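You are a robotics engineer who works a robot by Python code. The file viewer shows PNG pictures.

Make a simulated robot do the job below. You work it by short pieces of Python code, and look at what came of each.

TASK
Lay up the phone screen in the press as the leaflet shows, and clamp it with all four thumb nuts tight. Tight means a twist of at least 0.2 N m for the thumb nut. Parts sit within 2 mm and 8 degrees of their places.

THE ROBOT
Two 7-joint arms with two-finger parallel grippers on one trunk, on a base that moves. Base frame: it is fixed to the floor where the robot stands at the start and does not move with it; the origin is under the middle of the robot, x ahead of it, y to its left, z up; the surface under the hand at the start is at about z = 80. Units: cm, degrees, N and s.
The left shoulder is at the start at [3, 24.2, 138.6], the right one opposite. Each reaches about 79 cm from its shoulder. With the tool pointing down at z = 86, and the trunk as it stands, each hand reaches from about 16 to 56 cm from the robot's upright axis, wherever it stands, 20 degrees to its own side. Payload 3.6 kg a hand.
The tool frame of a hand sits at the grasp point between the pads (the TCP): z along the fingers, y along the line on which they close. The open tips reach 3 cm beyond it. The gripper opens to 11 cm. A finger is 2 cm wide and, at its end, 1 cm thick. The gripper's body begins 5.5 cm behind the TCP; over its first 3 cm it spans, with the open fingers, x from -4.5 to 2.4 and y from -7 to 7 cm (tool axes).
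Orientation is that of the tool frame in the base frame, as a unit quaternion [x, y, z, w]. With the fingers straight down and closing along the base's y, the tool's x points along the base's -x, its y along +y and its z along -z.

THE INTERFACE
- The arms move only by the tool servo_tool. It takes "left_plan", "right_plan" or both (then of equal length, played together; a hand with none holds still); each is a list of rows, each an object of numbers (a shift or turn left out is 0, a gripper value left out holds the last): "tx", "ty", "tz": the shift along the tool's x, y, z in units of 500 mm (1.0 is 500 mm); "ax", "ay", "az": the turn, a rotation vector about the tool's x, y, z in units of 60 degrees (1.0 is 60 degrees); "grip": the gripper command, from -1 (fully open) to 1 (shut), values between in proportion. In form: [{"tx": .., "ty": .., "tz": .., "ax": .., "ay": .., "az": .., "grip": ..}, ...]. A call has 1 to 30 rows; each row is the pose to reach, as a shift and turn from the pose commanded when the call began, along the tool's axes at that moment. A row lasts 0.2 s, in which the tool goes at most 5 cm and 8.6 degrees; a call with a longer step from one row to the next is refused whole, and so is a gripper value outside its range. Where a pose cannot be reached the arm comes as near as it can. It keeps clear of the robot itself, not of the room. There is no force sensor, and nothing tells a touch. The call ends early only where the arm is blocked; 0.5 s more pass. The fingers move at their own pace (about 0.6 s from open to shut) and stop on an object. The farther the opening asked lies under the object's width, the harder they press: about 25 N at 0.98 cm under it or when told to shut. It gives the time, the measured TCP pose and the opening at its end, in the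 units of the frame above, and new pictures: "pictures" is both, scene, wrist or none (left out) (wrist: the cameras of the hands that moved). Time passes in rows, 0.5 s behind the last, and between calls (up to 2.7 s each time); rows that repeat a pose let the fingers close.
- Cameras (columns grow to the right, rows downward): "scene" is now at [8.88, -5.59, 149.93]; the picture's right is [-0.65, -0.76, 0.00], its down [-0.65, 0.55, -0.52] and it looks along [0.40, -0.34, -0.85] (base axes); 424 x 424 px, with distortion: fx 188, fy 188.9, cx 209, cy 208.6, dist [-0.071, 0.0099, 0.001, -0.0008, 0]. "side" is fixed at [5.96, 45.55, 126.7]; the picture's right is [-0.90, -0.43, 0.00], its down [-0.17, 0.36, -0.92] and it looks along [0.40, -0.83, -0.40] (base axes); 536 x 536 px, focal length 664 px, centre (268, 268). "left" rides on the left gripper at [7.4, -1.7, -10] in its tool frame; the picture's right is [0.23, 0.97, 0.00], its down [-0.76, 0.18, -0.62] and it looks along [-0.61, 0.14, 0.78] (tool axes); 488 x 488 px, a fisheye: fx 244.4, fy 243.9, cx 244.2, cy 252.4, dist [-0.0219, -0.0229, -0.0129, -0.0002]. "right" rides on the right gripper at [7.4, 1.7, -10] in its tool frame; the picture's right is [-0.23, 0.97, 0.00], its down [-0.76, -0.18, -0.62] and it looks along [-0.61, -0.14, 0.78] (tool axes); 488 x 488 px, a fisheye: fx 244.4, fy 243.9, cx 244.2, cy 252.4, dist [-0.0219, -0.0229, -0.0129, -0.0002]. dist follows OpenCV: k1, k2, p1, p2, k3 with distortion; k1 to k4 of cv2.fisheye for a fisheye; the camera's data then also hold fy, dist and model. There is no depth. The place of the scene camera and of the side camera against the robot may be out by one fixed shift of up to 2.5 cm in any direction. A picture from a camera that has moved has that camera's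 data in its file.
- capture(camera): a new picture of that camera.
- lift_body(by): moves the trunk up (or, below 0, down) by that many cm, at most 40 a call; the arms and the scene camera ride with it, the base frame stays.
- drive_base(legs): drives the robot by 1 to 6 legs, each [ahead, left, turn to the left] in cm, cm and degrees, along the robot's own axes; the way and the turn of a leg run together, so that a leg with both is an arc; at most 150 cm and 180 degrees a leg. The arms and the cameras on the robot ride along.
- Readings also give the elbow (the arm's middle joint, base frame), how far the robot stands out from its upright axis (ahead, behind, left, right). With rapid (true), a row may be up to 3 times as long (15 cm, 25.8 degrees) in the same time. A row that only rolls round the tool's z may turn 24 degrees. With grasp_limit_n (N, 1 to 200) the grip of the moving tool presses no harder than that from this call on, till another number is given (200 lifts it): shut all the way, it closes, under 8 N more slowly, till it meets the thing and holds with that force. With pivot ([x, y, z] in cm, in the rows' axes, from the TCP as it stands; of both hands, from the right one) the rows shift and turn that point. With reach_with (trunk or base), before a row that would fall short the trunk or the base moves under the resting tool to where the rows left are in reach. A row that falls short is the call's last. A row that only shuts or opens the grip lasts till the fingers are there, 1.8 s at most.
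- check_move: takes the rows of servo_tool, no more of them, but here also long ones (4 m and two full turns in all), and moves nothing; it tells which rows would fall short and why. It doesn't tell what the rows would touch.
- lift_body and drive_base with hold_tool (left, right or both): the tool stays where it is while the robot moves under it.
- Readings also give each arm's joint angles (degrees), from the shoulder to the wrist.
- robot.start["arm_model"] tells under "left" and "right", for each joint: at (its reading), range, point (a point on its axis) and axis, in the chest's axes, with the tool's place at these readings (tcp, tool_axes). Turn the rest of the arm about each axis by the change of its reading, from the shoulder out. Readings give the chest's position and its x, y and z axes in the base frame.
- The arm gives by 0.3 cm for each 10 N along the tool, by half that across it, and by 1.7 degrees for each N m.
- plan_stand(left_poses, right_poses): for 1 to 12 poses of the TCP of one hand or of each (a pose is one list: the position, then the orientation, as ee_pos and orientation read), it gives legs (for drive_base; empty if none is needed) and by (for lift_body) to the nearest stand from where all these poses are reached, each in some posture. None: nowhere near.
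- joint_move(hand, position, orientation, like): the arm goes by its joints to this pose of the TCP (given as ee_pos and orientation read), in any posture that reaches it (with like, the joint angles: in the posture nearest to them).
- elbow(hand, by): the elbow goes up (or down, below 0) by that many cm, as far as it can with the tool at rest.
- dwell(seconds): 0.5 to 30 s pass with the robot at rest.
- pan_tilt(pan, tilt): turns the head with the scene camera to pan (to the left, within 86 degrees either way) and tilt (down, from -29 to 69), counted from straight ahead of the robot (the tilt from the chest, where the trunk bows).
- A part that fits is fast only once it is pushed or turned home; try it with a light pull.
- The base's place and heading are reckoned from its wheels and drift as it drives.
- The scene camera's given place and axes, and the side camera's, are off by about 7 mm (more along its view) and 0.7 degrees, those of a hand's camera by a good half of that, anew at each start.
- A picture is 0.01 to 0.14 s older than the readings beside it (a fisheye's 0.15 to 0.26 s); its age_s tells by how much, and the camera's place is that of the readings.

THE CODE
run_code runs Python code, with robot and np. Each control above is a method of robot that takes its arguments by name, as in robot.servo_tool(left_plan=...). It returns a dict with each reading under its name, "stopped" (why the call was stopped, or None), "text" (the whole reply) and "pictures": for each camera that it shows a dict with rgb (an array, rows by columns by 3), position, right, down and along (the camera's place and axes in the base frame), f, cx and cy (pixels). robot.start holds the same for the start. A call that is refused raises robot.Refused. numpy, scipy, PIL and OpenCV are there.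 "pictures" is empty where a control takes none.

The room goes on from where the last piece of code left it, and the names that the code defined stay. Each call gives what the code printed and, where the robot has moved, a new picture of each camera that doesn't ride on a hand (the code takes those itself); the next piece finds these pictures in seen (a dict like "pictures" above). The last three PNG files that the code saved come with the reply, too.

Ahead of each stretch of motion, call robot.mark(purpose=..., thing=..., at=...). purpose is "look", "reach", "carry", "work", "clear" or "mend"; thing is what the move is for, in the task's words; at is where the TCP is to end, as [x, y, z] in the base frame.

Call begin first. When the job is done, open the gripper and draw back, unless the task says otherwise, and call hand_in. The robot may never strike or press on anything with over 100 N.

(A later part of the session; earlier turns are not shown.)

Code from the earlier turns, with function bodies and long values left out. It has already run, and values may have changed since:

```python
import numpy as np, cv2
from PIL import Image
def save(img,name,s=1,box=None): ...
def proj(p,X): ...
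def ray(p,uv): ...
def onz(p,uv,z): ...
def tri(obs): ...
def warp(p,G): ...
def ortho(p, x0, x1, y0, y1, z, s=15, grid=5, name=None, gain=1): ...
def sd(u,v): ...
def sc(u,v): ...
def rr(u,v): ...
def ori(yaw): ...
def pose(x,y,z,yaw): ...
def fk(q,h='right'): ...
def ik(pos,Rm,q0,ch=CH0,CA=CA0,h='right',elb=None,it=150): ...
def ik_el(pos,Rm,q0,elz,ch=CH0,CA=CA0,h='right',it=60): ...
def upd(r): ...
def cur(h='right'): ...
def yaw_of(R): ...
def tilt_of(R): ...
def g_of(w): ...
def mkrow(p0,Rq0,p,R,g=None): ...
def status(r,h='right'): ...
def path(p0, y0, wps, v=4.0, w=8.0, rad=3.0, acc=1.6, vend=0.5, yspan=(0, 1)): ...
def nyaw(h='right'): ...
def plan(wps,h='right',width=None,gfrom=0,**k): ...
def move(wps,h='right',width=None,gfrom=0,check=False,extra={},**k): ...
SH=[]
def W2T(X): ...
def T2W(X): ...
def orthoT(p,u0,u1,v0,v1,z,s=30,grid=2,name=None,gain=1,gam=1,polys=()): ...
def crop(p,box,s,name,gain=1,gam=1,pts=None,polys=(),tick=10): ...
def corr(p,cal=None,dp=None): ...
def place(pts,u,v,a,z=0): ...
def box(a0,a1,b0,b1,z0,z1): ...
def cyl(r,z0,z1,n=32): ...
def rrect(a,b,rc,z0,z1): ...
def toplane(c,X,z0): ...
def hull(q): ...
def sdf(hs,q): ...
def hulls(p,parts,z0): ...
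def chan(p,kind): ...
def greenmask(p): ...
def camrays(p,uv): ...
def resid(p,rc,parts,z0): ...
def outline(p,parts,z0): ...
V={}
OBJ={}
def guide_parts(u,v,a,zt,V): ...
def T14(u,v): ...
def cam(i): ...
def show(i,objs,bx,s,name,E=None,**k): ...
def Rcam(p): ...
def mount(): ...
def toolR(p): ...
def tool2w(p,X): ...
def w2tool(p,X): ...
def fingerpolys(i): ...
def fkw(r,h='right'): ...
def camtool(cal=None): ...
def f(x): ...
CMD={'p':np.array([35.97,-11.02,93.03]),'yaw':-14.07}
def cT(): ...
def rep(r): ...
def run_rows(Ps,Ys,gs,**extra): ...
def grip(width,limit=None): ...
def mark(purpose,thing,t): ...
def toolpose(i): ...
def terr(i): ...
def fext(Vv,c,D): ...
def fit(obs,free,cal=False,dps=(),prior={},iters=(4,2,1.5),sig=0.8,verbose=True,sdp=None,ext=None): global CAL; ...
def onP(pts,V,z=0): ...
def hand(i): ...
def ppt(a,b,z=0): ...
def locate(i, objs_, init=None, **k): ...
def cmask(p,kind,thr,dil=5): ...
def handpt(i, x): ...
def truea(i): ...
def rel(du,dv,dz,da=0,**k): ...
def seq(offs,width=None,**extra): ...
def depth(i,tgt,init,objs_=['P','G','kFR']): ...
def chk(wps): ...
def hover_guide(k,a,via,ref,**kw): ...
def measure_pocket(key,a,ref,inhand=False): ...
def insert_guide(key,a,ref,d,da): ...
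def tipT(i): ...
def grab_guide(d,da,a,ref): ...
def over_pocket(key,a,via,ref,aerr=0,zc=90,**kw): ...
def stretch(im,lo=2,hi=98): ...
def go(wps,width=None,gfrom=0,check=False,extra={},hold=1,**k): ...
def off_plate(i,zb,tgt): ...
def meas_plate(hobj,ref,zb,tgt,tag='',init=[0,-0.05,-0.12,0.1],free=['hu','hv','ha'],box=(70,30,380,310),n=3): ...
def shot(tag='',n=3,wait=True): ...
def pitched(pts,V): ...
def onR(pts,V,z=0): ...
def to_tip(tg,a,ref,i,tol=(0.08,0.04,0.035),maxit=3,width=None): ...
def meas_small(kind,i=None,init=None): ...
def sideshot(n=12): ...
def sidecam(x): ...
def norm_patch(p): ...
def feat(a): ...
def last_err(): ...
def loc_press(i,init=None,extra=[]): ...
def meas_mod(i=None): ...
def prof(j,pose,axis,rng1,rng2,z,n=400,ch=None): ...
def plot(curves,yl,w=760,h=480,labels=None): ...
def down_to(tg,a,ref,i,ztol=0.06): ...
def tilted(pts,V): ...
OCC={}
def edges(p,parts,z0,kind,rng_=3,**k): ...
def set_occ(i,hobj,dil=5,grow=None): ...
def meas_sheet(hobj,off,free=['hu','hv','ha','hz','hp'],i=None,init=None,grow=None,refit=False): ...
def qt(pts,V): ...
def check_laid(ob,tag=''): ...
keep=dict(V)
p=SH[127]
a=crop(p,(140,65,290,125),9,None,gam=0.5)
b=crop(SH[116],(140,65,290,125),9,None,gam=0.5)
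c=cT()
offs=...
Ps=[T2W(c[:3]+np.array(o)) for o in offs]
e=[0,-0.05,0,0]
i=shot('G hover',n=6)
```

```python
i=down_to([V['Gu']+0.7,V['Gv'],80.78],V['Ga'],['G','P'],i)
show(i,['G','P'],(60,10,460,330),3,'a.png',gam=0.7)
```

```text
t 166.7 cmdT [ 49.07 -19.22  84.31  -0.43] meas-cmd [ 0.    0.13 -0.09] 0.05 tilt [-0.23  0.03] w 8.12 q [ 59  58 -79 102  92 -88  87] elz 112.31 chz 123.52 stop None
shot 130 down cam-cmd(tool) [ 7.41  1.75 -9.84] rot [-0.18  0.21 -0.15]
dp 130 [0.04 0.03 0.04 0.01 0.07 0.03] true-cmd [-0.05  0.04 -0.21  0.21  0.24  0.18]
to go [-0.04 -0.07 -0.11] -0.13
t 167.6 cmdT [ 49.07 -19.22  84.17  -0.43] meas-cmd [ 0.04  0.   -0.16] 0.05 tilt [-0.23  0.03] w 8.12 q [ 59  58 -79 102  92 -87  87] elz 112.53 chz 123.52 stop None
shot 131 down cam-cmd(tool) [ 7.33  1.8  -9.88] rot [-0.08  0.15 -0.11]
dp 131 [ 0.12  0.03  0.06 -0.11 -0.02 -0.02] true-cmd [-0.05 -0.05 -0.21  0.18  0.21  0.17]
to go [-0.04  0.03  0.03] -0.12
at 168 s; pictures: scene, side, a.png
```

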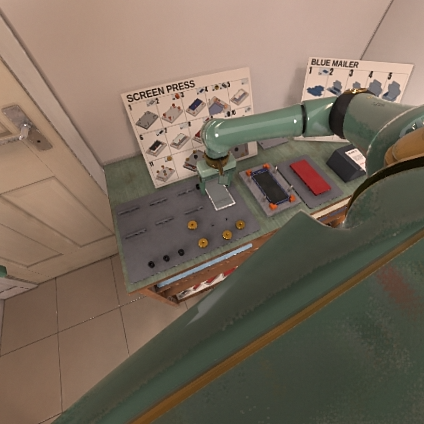

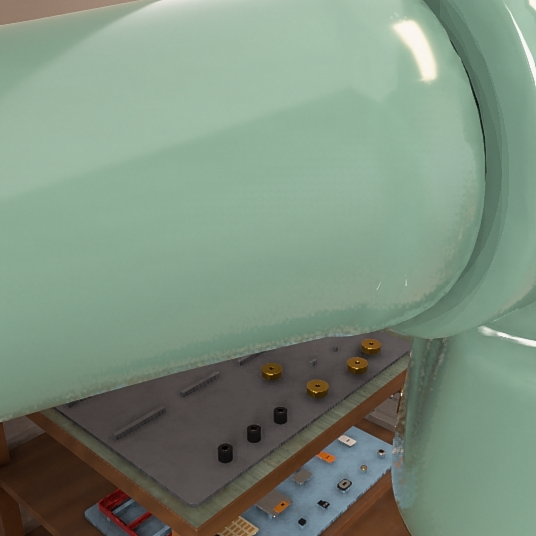

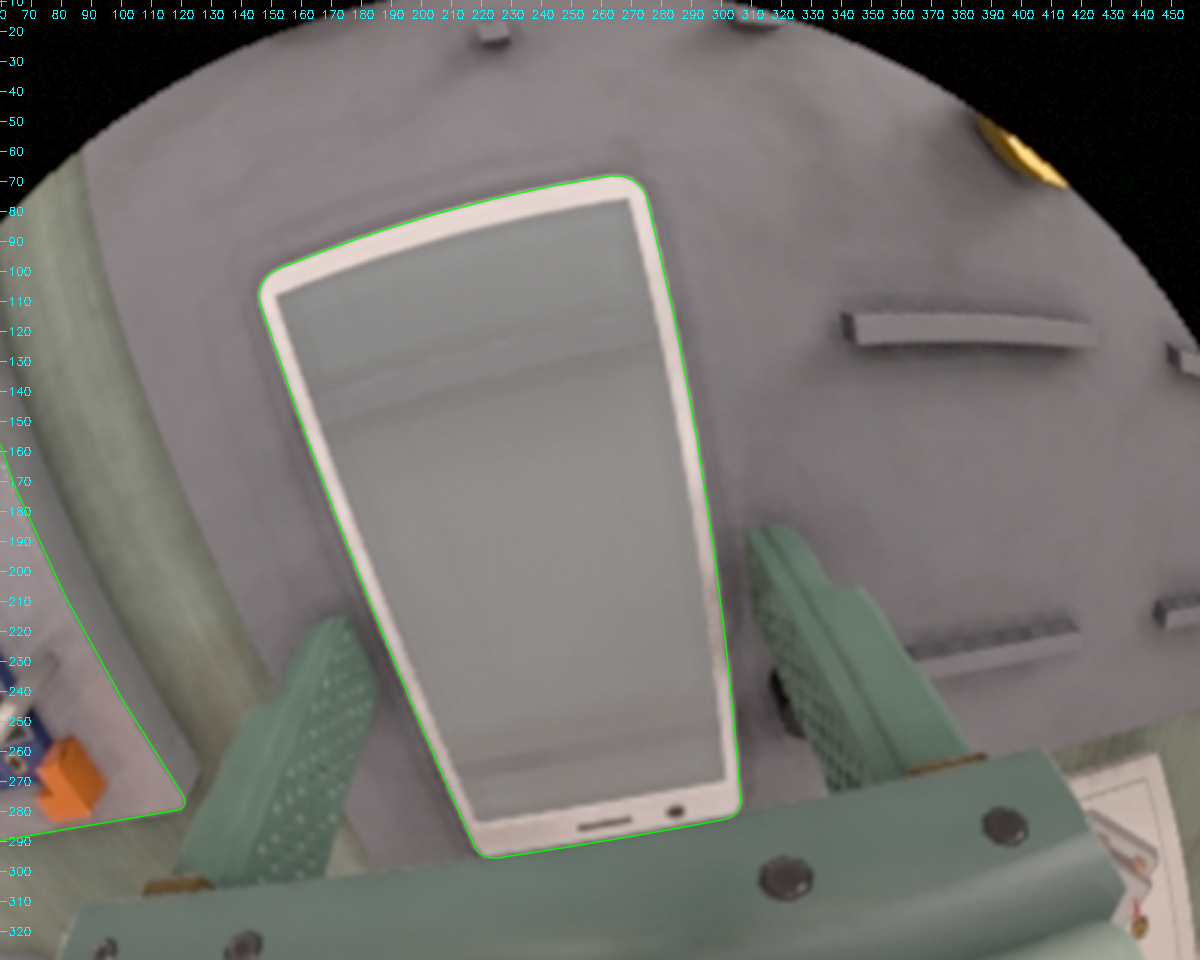

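```python
grip(0,7)
OBJ['hG']=(lambda V:[place(tilted(rrect(V['Gl'],V['Gw'],0.5,-0.08,0),V),V['hu'],V['hv'],V['ha'],V['hz'])],-2.9,'bright',{'step':2,'thr':0.02})
OBJ['qG']=(lambda V:[qt(rrect(V['Gl'],V['Gw'],0.5,0,0),V)],81.85,'bright',{'step':2,'thr':0.02})
V.update(hu=-0.74,hv=0,ha=0,hz=-2.87,hp=0,hr=0)
i=shot('G gripped',n=5);h=hand(i)
fit([(h,'hG')],['hu','hv','ha','hz','hp'],iters=(3,2,1.5))
show(h,['hG'],(60,10,460,330),3,'a.png',gam=0.7)
```

```text
t 169.3 cmdT [ 49.07 -19.22  84.17  -0.43] meas-cmd [ 0.01  0.01 -0.16] 0.16 tilt [-0.45  0.06] w 6.86 q [ 59  58 -79 102  92 -88  87] elz 112.53 chz 123.52 stop None
shot 132 G gripped cam-cmd(tool) [ 7.35  1.74 -9.92] rot [-0.    0.48 -0.17]
hu=-0.725(0.01) hv=0.018(0.00) ha=0.021(0.06) hz=-2.869(0.01) hp=0.716(0.19)
res 133hG:256/0.07
at 170 s; pictures: scene, side, a.png
```

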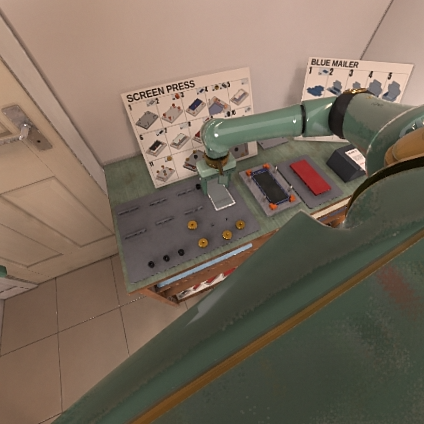

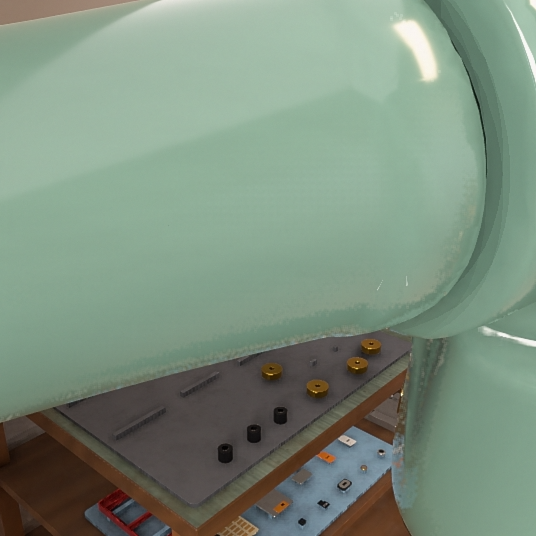

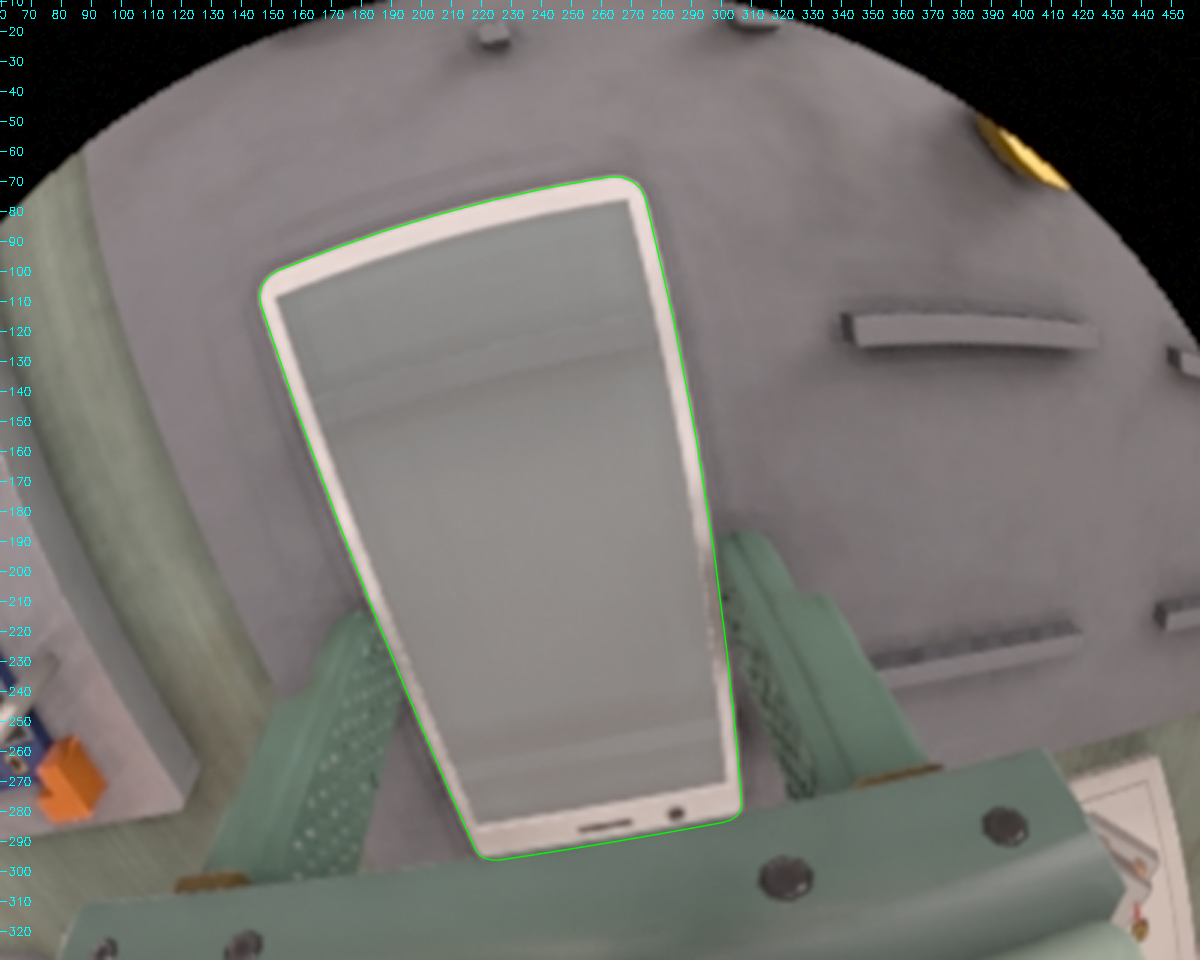

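```python
OBJ['tG']=(lambda V:[place(tilted(rrect(V['Gl'],V['Gw'],0.5,-0.08,0),V),V['tu'],V['tv'],V['ta'],V['tz'])],81.1,'bright',{'step':2,'thr':0.02})
keep=dict(V)
for j in (129,130,131):
    V.update(tu=48.27,tv=-19.24,ta=-0.3,tz=81.1,hp=0,hr=0)
    fit([(j,'tG')],['tu','tv','ta','tz','hp','hr'],iters=(3,2,1.5))
V.update(keep);V.update(Ru=42.109,Rv=-36.594,Ra=-0.33)
mark('carry','glass',[42.89,-36.56,85.25])
c=cT()
go([[c[0],c[1],88.9,c[3]],[42.9,-36.5,89.2,-0.25],[42.88,-36.55,85.95,-0.25]],hold=0)
GG={'Gl':V['Gl']+0.05,'Gw':V['Gw']+0.05}
i,d,da=meas_sheet('hG',-0.02,init=[-0.08,0,-0.05,-0.1],grow=GG)
```

```text
tu=48.272(0.01) tv=-19.236(0.01) ta=-0.376(0.06) tz=81.087(0.01) hp=0.035(0.13) hr=0.040(0.33)
res 129tG:330/0.08
tu=48.271(0.01) tv=-19.233(0.01) ta=-0.364(0.06) tz=81.065(0.03) hp=0.080(0.18) hr=-0.238(0.96)
res 130tG:298/0.08
tu=48.273(0.01) tv=-19.241(0.02) ta=-0.363(0.06) tz=81.090(0.06) hp=0.158(0.18) hr=0.490(1.87)
res 131tG:297/0.07
t 172.0 cmdT [ 42.88 -36.55  85.95  -0.25] meas-cmd [-0.13  0.11 -0.09] -0.13 tilt [-0.2   0.26] w 6.86 q [ 50  88 -80 111  93 -68  62] elz 120.96 chz 123.52 stop None
shot 134 hG cam-cmd(tool) [ 7.42  1.79 -9.94] rot [-0.23  0.2   0.  ]
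hu=-0.716(0.01) hv=0.016(0.00) ha=0.005(0.06) hz=-2.875(0.01) hp=0.675(0.19)
res 135hG:259/0.09
dp 134 [-0.03  0.02 -0.09 -0.04 -0.03  0.01] true-cmd [-0.09 -0.04 -0.14  0.2   0.21 -0.09]
res 134P:153/0.10
Traceback (most recent call last):
  File "code118", line 11, in <module>
    i,d,da=meas_sheet('hG',-0.02,init=[-0.08,0,-0.05,-0.1],grow=GG)
           ~~~~~~~~~~^^^^^^^^^^^^^^^^^^^^^^^^^^^^^^^^^^^^^^^^^^^^^^
  File "code92", line 8, in meas_sheet
    fit([(i,'R')],['Ru','Rv','Ra'],iters=(2,1.5))
    ~~~^^^^^^^^^^^^^^^^^^^^^^^^^^^^^^^^^^^^^^^^^^
  File "code21", line 37, in fit
    x=x0.copy();r=fun(x);lam=1e-4
                  ~~~^^^
  File "code21", line 34, in fun
    r=np.concatenate(rs);r=np.sign(r)*np.sqrt(0.36*np.log1p(r*r/0.36))/sig
ValueError: need at least one array to concatenate
at 173 s; pictures: scene, side
```

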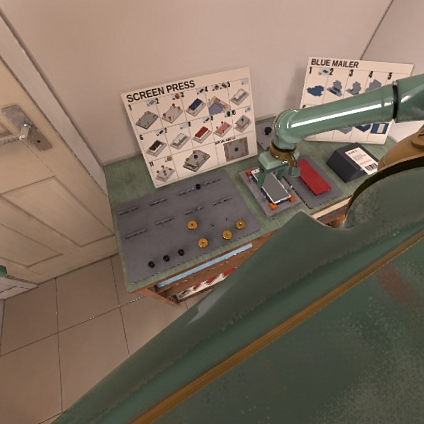

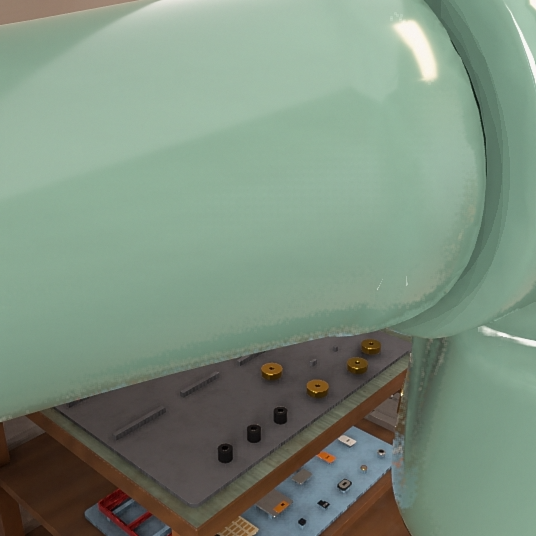

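```python
def meas_sheet(hobj,off,free=['hu','hv','ha','hz','hp'],i=None,init=None,grow=None,ref=['P'],tgt=None):
    e=last_err() if init is None else init
    if i is None:i=shot(hobj,n=5)
    h=hand(i);fit([(h,hobj)],free,iters=(2,1.5));set_occ(i,hobj,grow=grow)
    locate(i,ref,init=e)
    b=handpt(i,[V['hu'],V['hv'],V['hz']]);t=onR([[off,0,0]],V)[0] if tgt is None else np.array(tgt[:3]);d=t-b;da=(V['Ra'] if tgt is None else tgt[3])-truea(i)-V['ha']
    print('d',np.round(d[:2],3),'da',round(da,2),'tip',np.round(tipT(i),2),'top z',round(b[2],2))
    crop(SH[i],(90,30,360,310),4,'a.png',gam=0.75,polys=outline(cam(i),OBJ['R'][0](V),81.8));return i,d,da
i,d,da=meas_sheet('hG',-0.02,i=134,grow=GG)
```

```text
hu=-0.716(0.01) hv=0.016(0.00) ha=0.006(0.06) hz=-2.875(0.01) hp=0.670(0.19)
res 135hG:258/0.09
dp 134 [-0.03  0.02 -0.09 -0.04 -0.03  0.01] true-cmd [-0.09 -0.04 -0.14  0.2   0.21 -0.09]
res 134P:153/0.10
d [ 0.01  -0.028] da 0.0 tip [ 42.79 -36.59  82.6 ] top z 82.94
at 173 s; pictures: a.png
```

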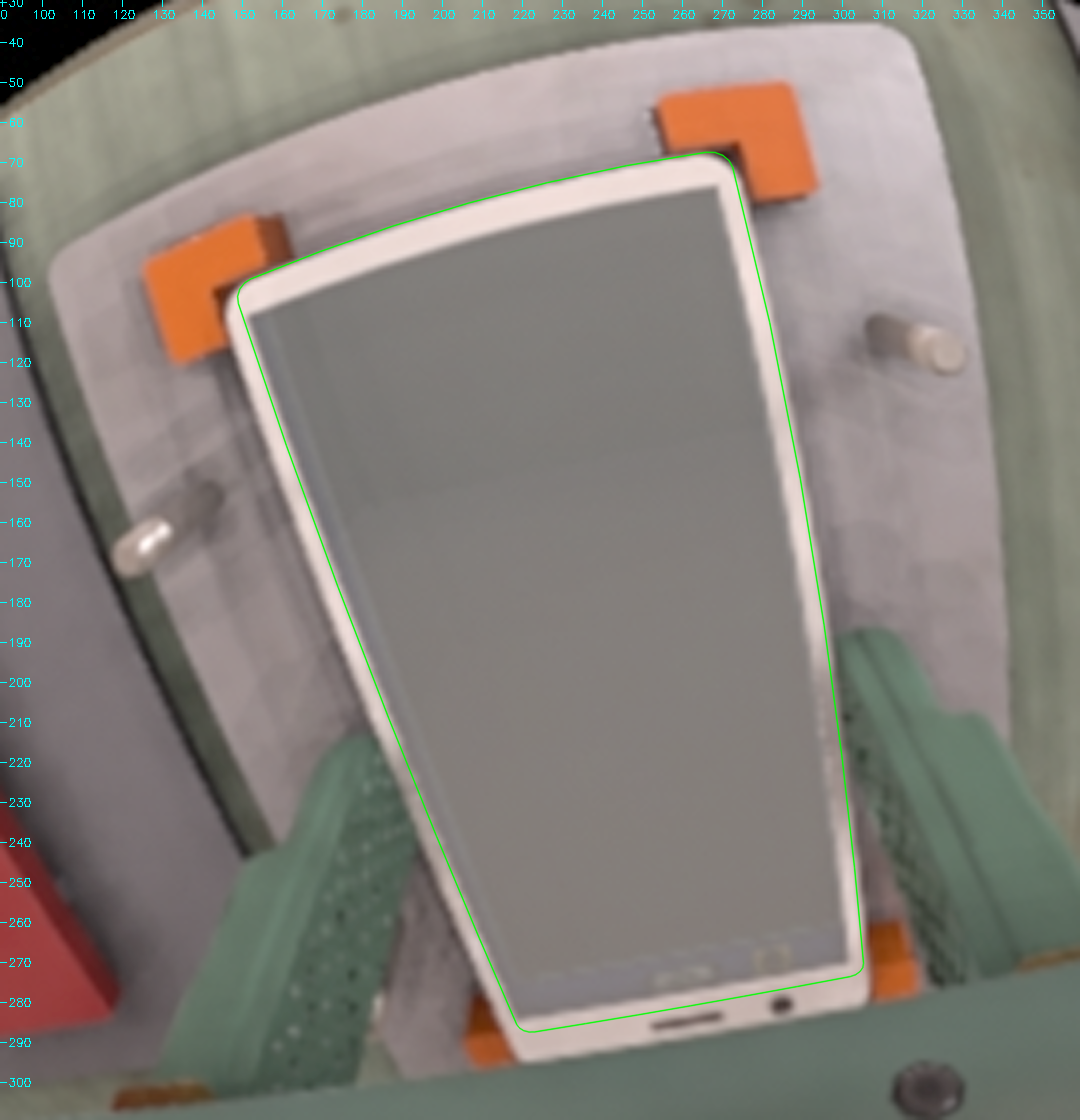

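```python
rel(0.0,-0.01,-0.70,0,hold=0)
i,d,da=meas_sheet('hG',-0.02,grow=GG)
```

```text
t 173.0 cmdT [ 42.88 -36.56  85.25  -0.25] meas-cmd [-0.12  0.05 -0.07] -0.13 tilt [-0.21  0.15] w 6.86 q [ 50  87 -80 110  92 -67  62] elz 120.66 chz 123.52 stop None
shot 136 hG cam-cmd(tool) [  7.32   1.85 -10.19] rot [-0.12  0.19  0.04]
hu=-0.727(0.01) hv=0.013(0.00) ha=0.009(0.06) hz=-2.888(0.01) hp=0.732(0.19)
res 137hG:258/0.08
dp 136 [-0.02 -0.    0.01 -0.11 -0.03 -0.19] true-cmd [-0.06 -0.01 -0.08  0.1   0.18 -0.04]
res 136P:154/0.10
d [-0.009 -0.039] da -0.05 tip [ 42.82 -36.57  81.96] top z 82.28
at 174 s; pictures: scene, side, a.png
```

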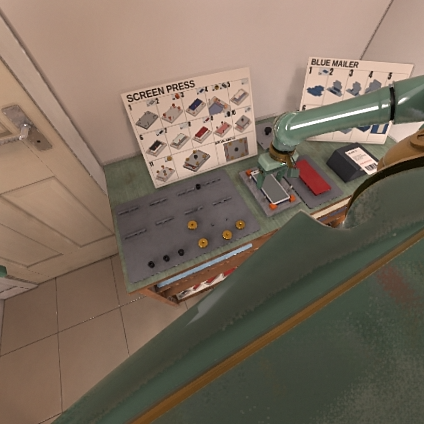

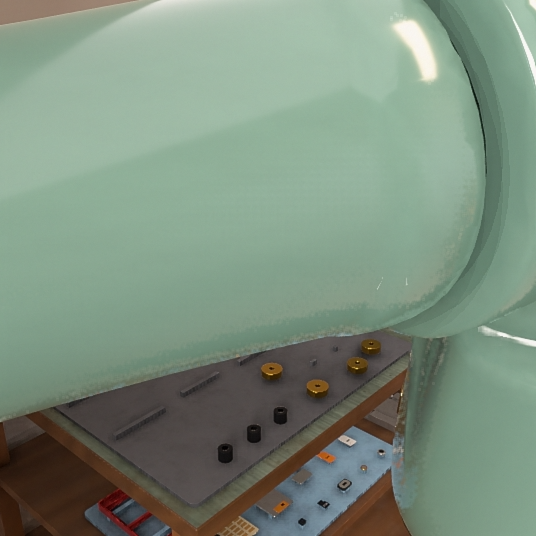

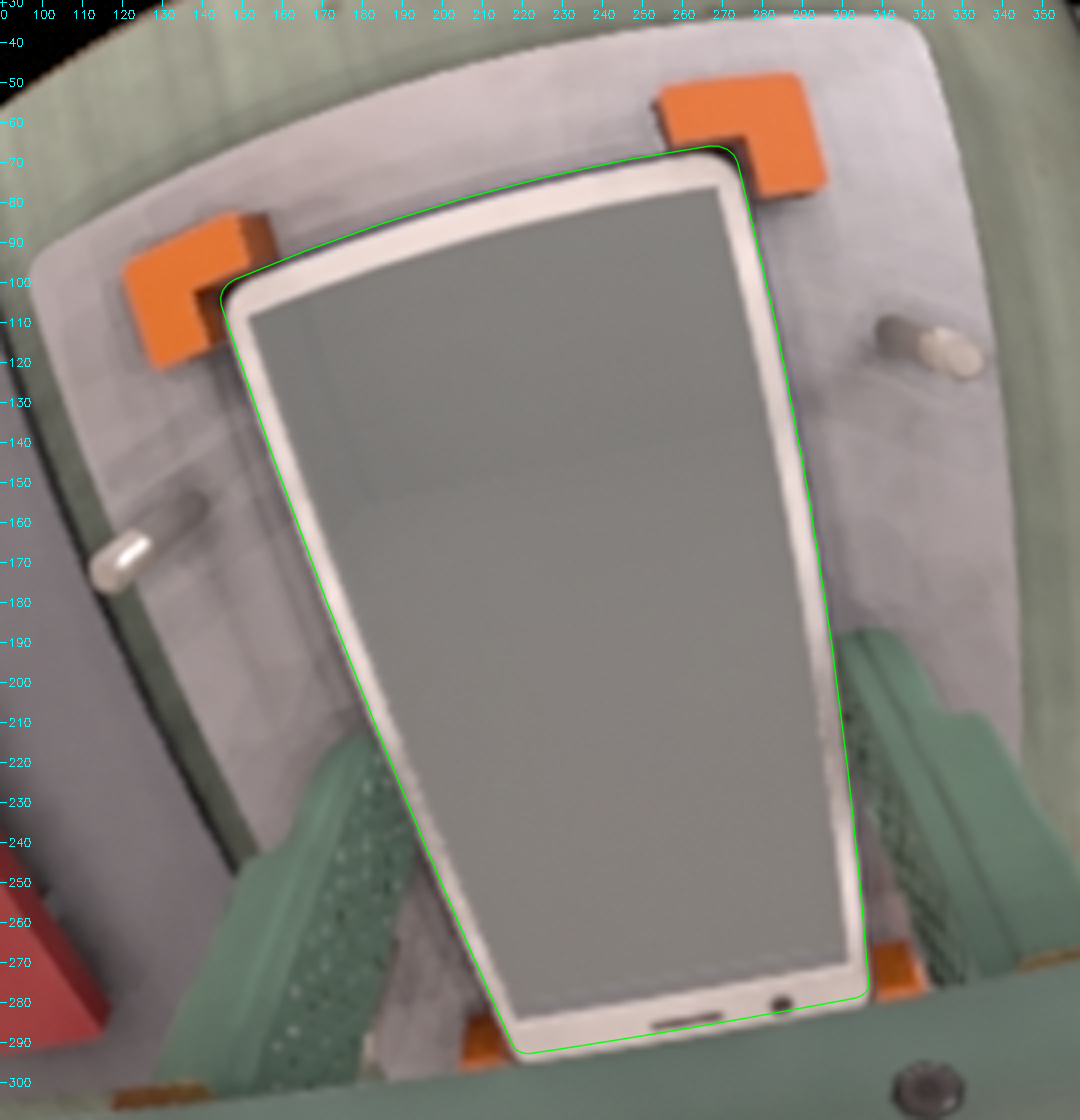

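```python
mark('clear','glass',cT())
grip(7.9)
V.update(qu=0,qv=0,qa=0,qz=0.1,qp=0,qr=0)
e=last_err();i=shot('G laid',n=6);locate(i,['P'],init=e)
fit([(i,'qG')],['qu','qv','qa','qz','qp','qr'],iters=(4,2,1.5))
crop(SH[i],(90,30,360,310),4,'a.png',gam=0.75)
a=orthoT(cam(i),33,51,-41.5,-31.5,81.85,s=55,grid=0,gam=0.6);Image.fromarray(a).save('b.png')
```

```text
t 174.1 cmdT [ 42.88 -36.56  85.25  -0.25] meas-cmd [-0.08  0.13 -0.15] -0.13 tilt [-0.21  0.15] w 7.84 q [ 50  87 -80 110  92 -67  62] elz 120.66 chz 123.52 stop None
shot 138 G laid cam-cmd(tool) [  7.54   1.78 -10.  ] rot [-0.17  0.16  0.03]
dp 138 [-0.01 -0.01 -0.04  0.07  0.03 -0.04] true-cmd [-0.11  0.03 -0.12  0.16  0.15 -0.07]
res 138P:147/0.09
qu=-0.005(0.01) qv=0.029(0.01) qa=0.036(0.05) qz=0.094(0.01) qp=-0.043(0.12) qr=0.005(0.31)
res 138qG:344/0.08
at 175 s; pictures: scene, side, a.png, b.png
```

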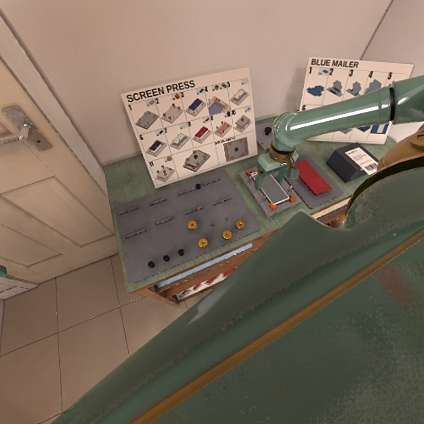

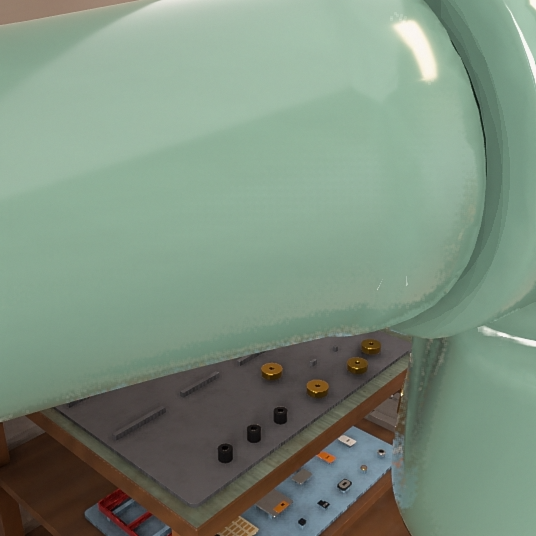

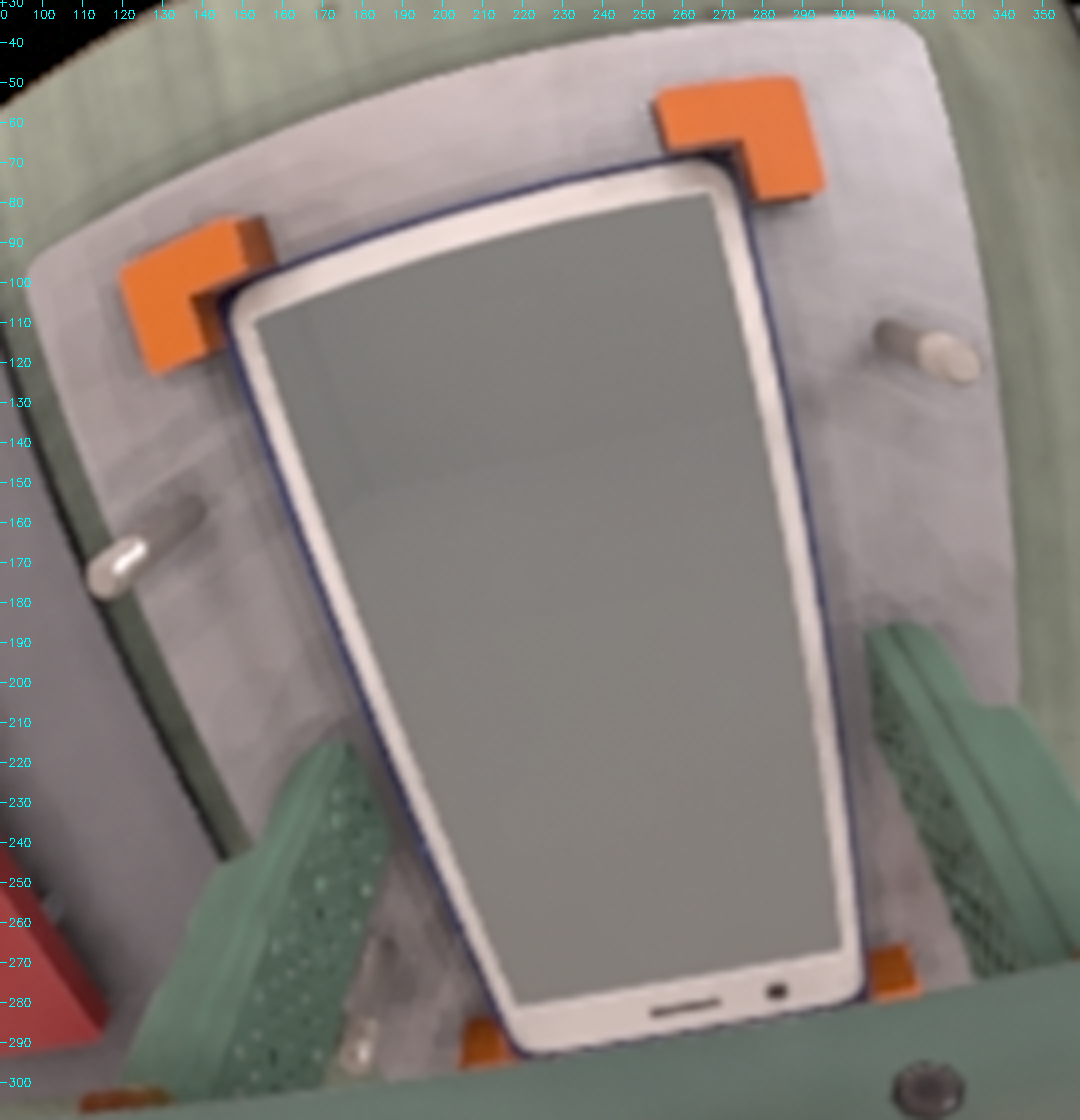

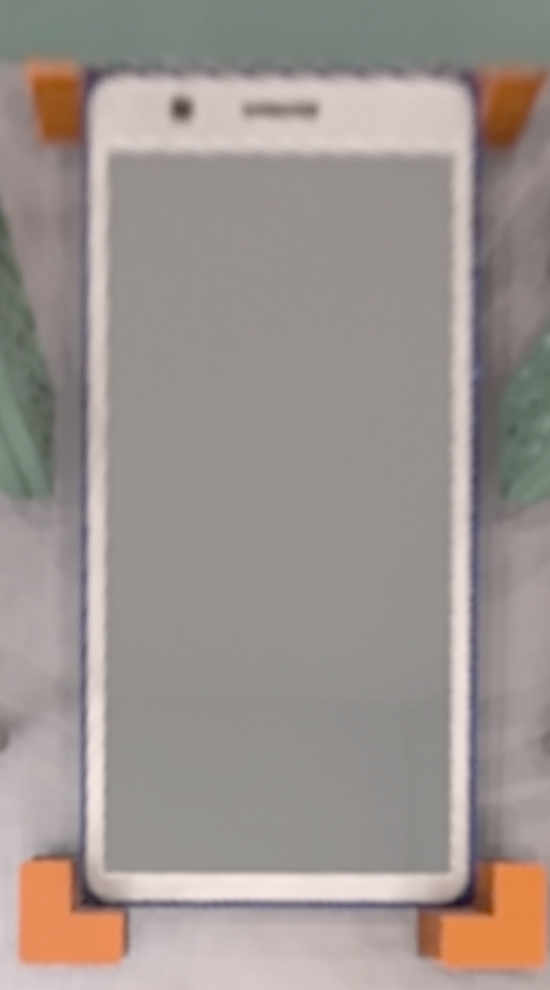

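```python
ims=[orthoT(cam(j),29,51,-60,-44,81.3,s=24,grid=2,gam=0.7) for j in (6,29,61,138)]
Image.fromarray(np.hstack(ims)).save('a.png')
```

```text
at 175 s; pictures: a.png
```

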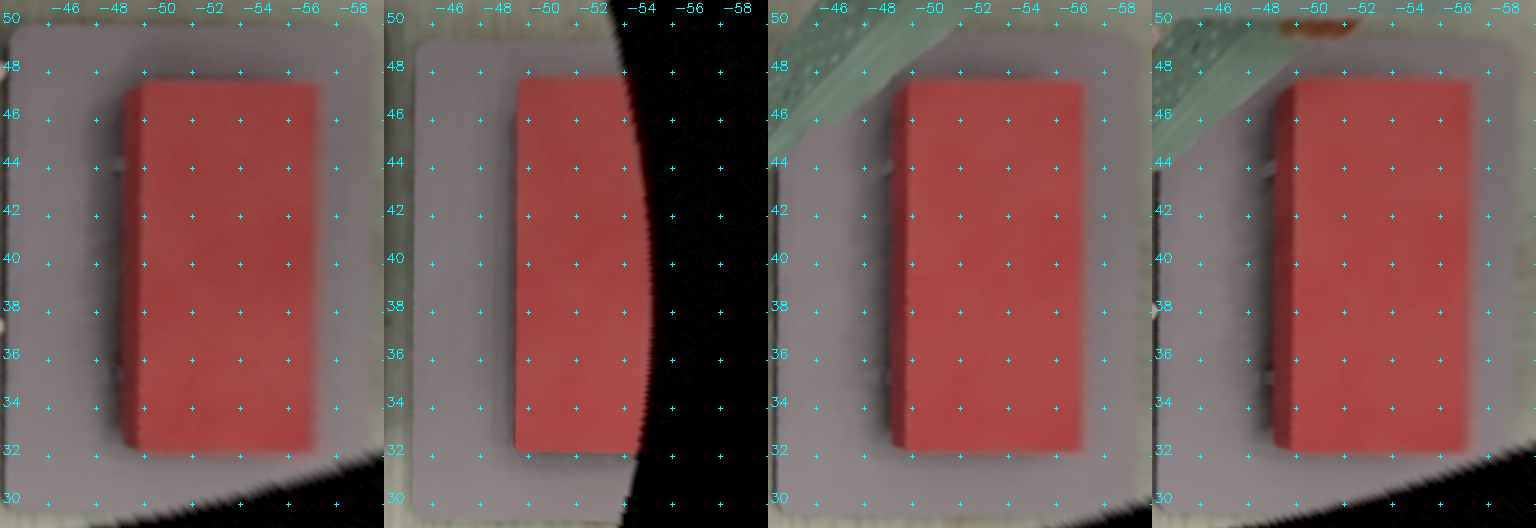

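```python
V.update(Du=39.95,Dv=-53.1,Da=-0.4,Dz=81.6,Dl=7.5,Dw=3.5,DH=0.6)
OBJ['D']=(lambda V:[place(box(-V['Dl'],V['Dl'],-V['Dw'],V['Dw'],-V['DH'],0),V['Du'],V['Dv'],V['Da'],V['Dz'])],81.4,'red',{'step':2,'thr':0.01})
js=(6,29,61,138,127,32)
fit([(j,'D') for j in js],['Du','Dv','Da','Dz','Dl','Dw','DH'],iters=(5,3,2,1.5))
Image.fromarray(np.hstack([show(j,['D'],(0,120,160,340),4,None) for j in (61,138)])).save('a.png')
chk([[40.4,-53.1,89,-0.4],[40.4,-53.1,84.2,-0.4]])
```

```text
Du=39.799(0.01) Dv=-53.079(0.02) Da=-0.343(0.04) Dz=81.725(0.03) Dl=7.593(0.01) Dw=3.535(0.02) DH=0.885(0.03)
res 6D:147/0.15 29D:153/0.25 61D:221/0.19 138D:200/0.11 127D:209/0.14 32D:149/0.20
every row is in reach
at 175 s; pictures: scene, side, a.png
```

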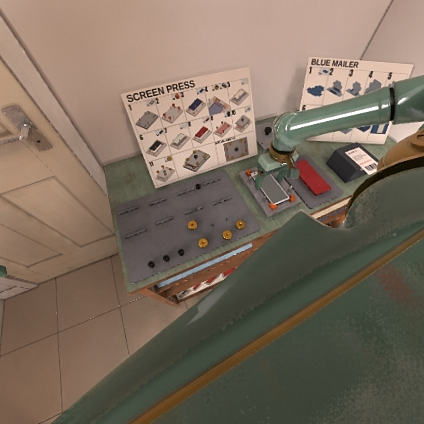

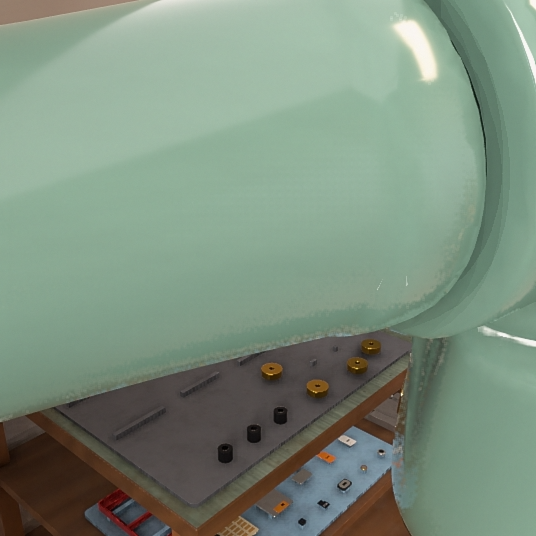

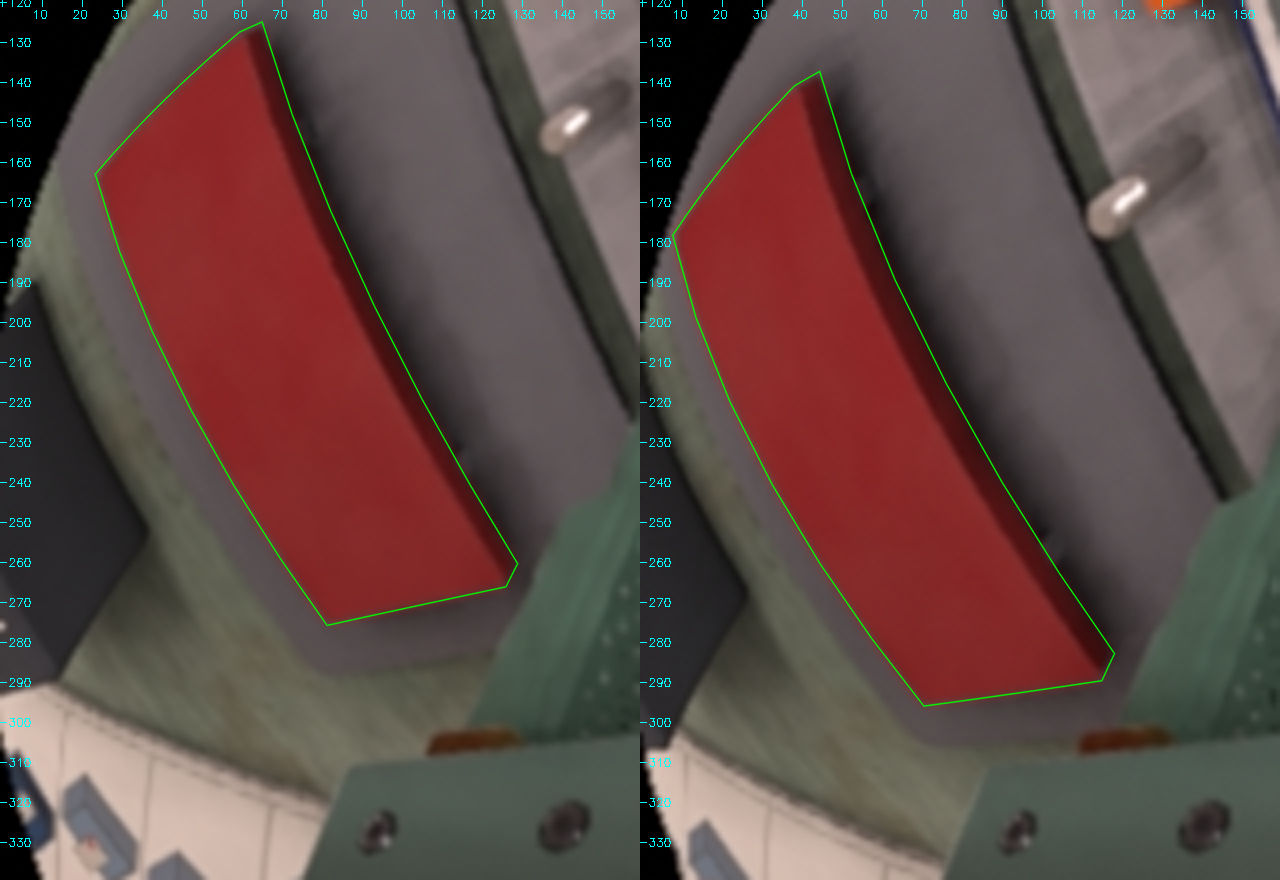

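```python
X,res=tri([(cam(61),(36.5,252.5)),(cam(138),(26.7,268.5))]);print(W2T(X),res)
for z in (80,83,85):print(W2T(onz(cam(138),(26.7,268.5),z)),W2T(onz(cam(61),(36.5,252.5),z)))
a=orthoT(cam(6),25,75,-80,-40,80.1,s=20,grid=4,gam=0.7);Image.fromarray(a).save('a.png')
```

```text
[ 43.11371079 -64.91302846  80.18056121] [array([0.1, 0.2]), array([-0.1, -0.2])]
[ 43.2338628 -65.2635355  80.       ] [ 43.15491926 -65.2253218   80.        ]
[ 41.75087344 -59.23666898  83.        ] [ 41.95417241 -60.22978786  83.        ]
[ 40.76221387 -55.21875796  85.        ] [ 41.15367451 -56.8994319   85.        ]
at 175 s; pictures: a.png
```

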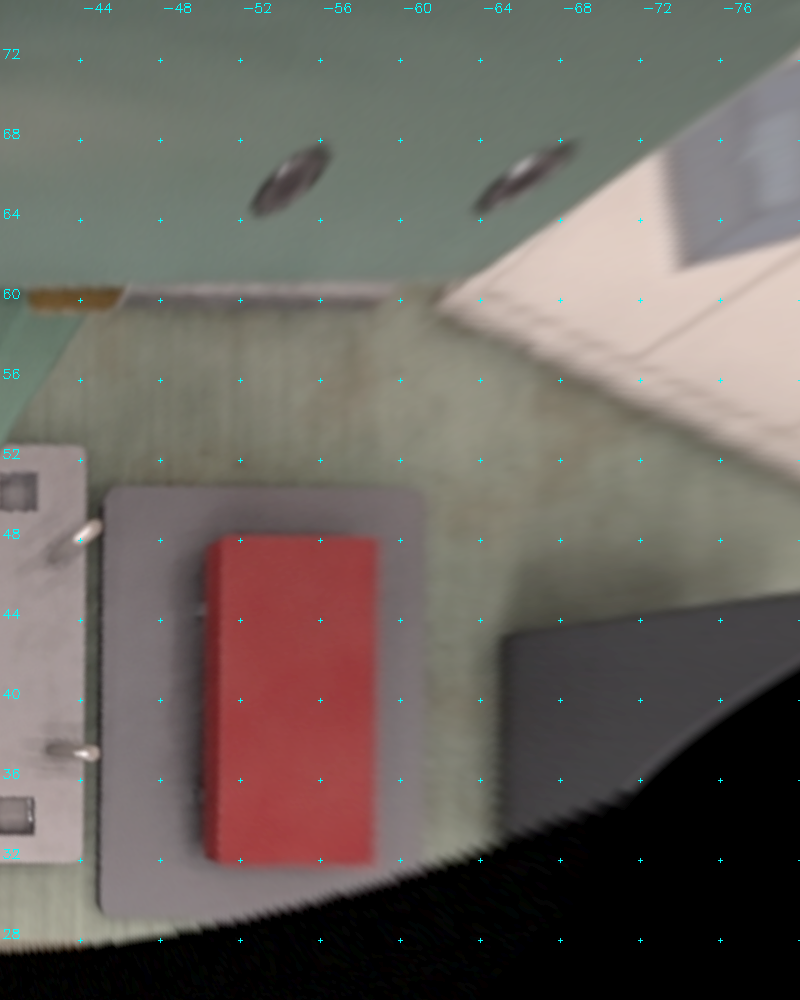

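```python
mark('reach','red pad',[40.55,-53.05,84.45])
go([[42.8,-36.6,88.8,-0.25],[40.7,-51,88.7,-0.3],[40.55,-53.03,85.7,-0.3]],width=8.3,gfrom=0.3,hold=0)
i=shot('D hover',n=6)
locate(i,['P','D'],init=[-0.05,-0.05,-0.15,0])
fit([(j,'D') for j in js+(i,)],['Du','Dv','Da','Dz','Dl','Dw','DH'],iters=(2,1.5))
print(tipT(i),truea(i))
show(i,['D','P'],(60,10,460,330),3,'a.png',gam=0.7)
```

```text
t 176.7 cmdT [ 40.55 -53.03  85.7   -0.3 ] meas-cmd [-0.08 -0.14 -0.07] -0.08 tilt [-0.2   0.26] w 8.25 q [ 46  98 -86  91 112 -52  19] elz 124.6 chz 123.52 stop None
shot 139 D hover cam-cmd(tool) [ 7.45  1.63 -9.93] rot [-0.03  0.1   0.03]
dp 139 [ 0.01 -0.38  0.04  0.   -0.06 -0.2 ] true-cmd [-0.03 -0.24 -0.33  0.14 -0.26  0.02]
res 139P:69/0.28 139D:351/0.57
Du=39.801(0.01) Dv=-53.085(0.00) Da=-0.422(0.03) Dz=81.701(0.01) Dl=7.591(0.01) Dw=3.569(0.00) DH=0.827(0.01)
res 6D:146/0.11 29D:153/0.17 61D:223/0.22 138D:198/0.10 127D:208/0.14 32D:149/0.32 139D:353/0.25
[ 40.52557888 -53.2731063   82.16050937] -0.2846429560236068
at 177 s; pictures: scene, side, a.png
```

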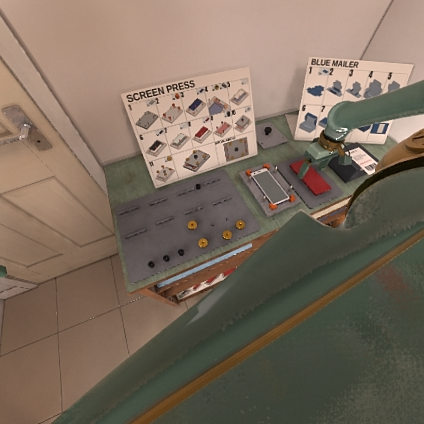

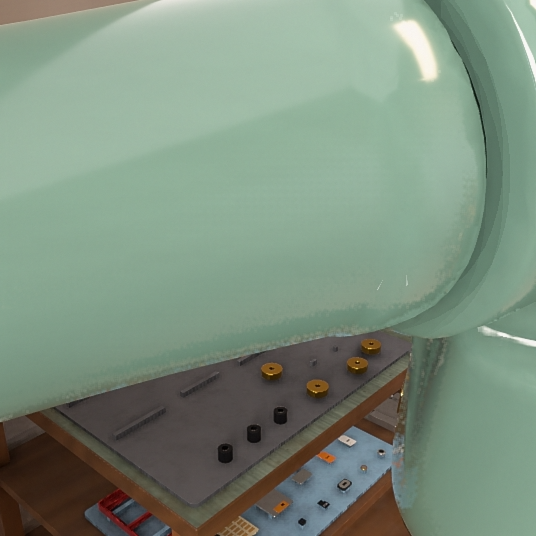

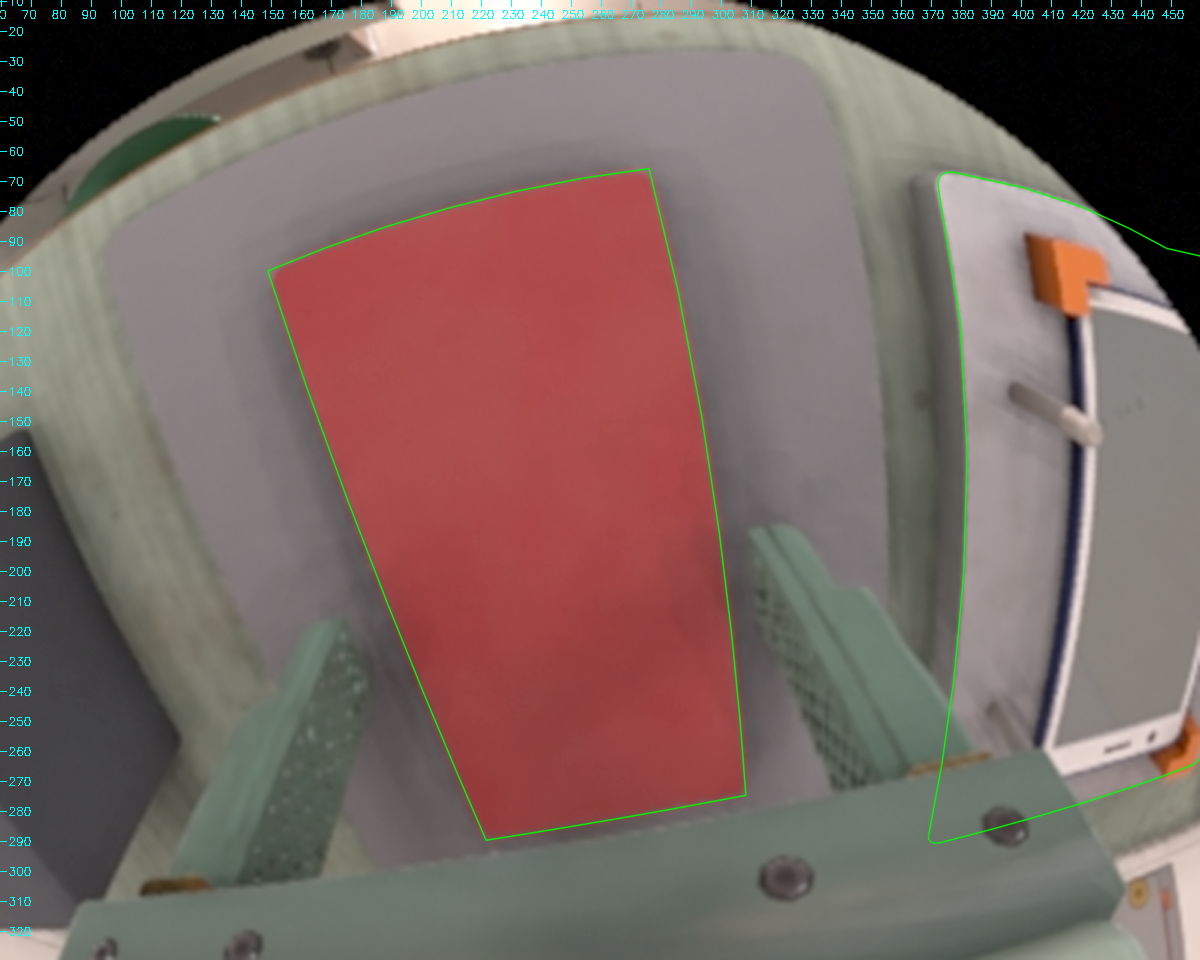

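```python
fit([(j,'D') for j in js+(i,)]+[(i,'P')],['Du','Dv','Da','Dz','Dl','Dw','DH'],dps=(i,),iters=(2,1.5))
print(tipT(i),truea(i))
i=down_to([V['Du']+0.9,V['Dv'],81.1],V['Da'],['D','P'],i,ztol=0.1)
show(i,['D','P'],(60,10,460,330),3,'a.png',gam=0.7)
```

```text
Du=39.844(0.01) Dv=-53.164(0.01) Da=-0.384(0.04) Dz=81.609(0.01) Dl=7.650(0.01) Dw=3.630(0.01) DH=0.755(0.01)
dp 139 [ 0.09  0.05  0.05  0.01 -0.13 -0.1 ] true-cmd [-0.02 -0.31 -0.23  0.11  0.17  0.02]
res 6D:147/0.08 29D:152/0.13 61D:220/0.25 138D:197/0.08 127D:204/0.16 32D:150/0.23 139D:352/0.08 139P:70/0.34
[ 40.53134619 -53.33784164  82.25663115] -0.2758275208709797
t 177.8 cmdT [ 40.76 -52.86  84.57  -0.41] meas-cmd [ 0.02 -0.   -0.17] 0.02 tilt [-0.08  0.24] w 8.25 q [ 46  96 -86  90 111 -51  19] elz 124.1 chz 123.52 stop None
shot 140 down cam-cmd(tool) [ 7.34  1.82 -9.98] rot [-0.05 -0.08 -0.09]
dp 140 [ 0.12  0.14  0.04 -0.17 -0.19 -0.14] true-cmd [-0.03 -0.22 -0.2   0.13  0.08  0.13]
to go [ 0.01 -0.09 -0.06] -0.1
at 178 s; pictures: scene, side, a.png
```

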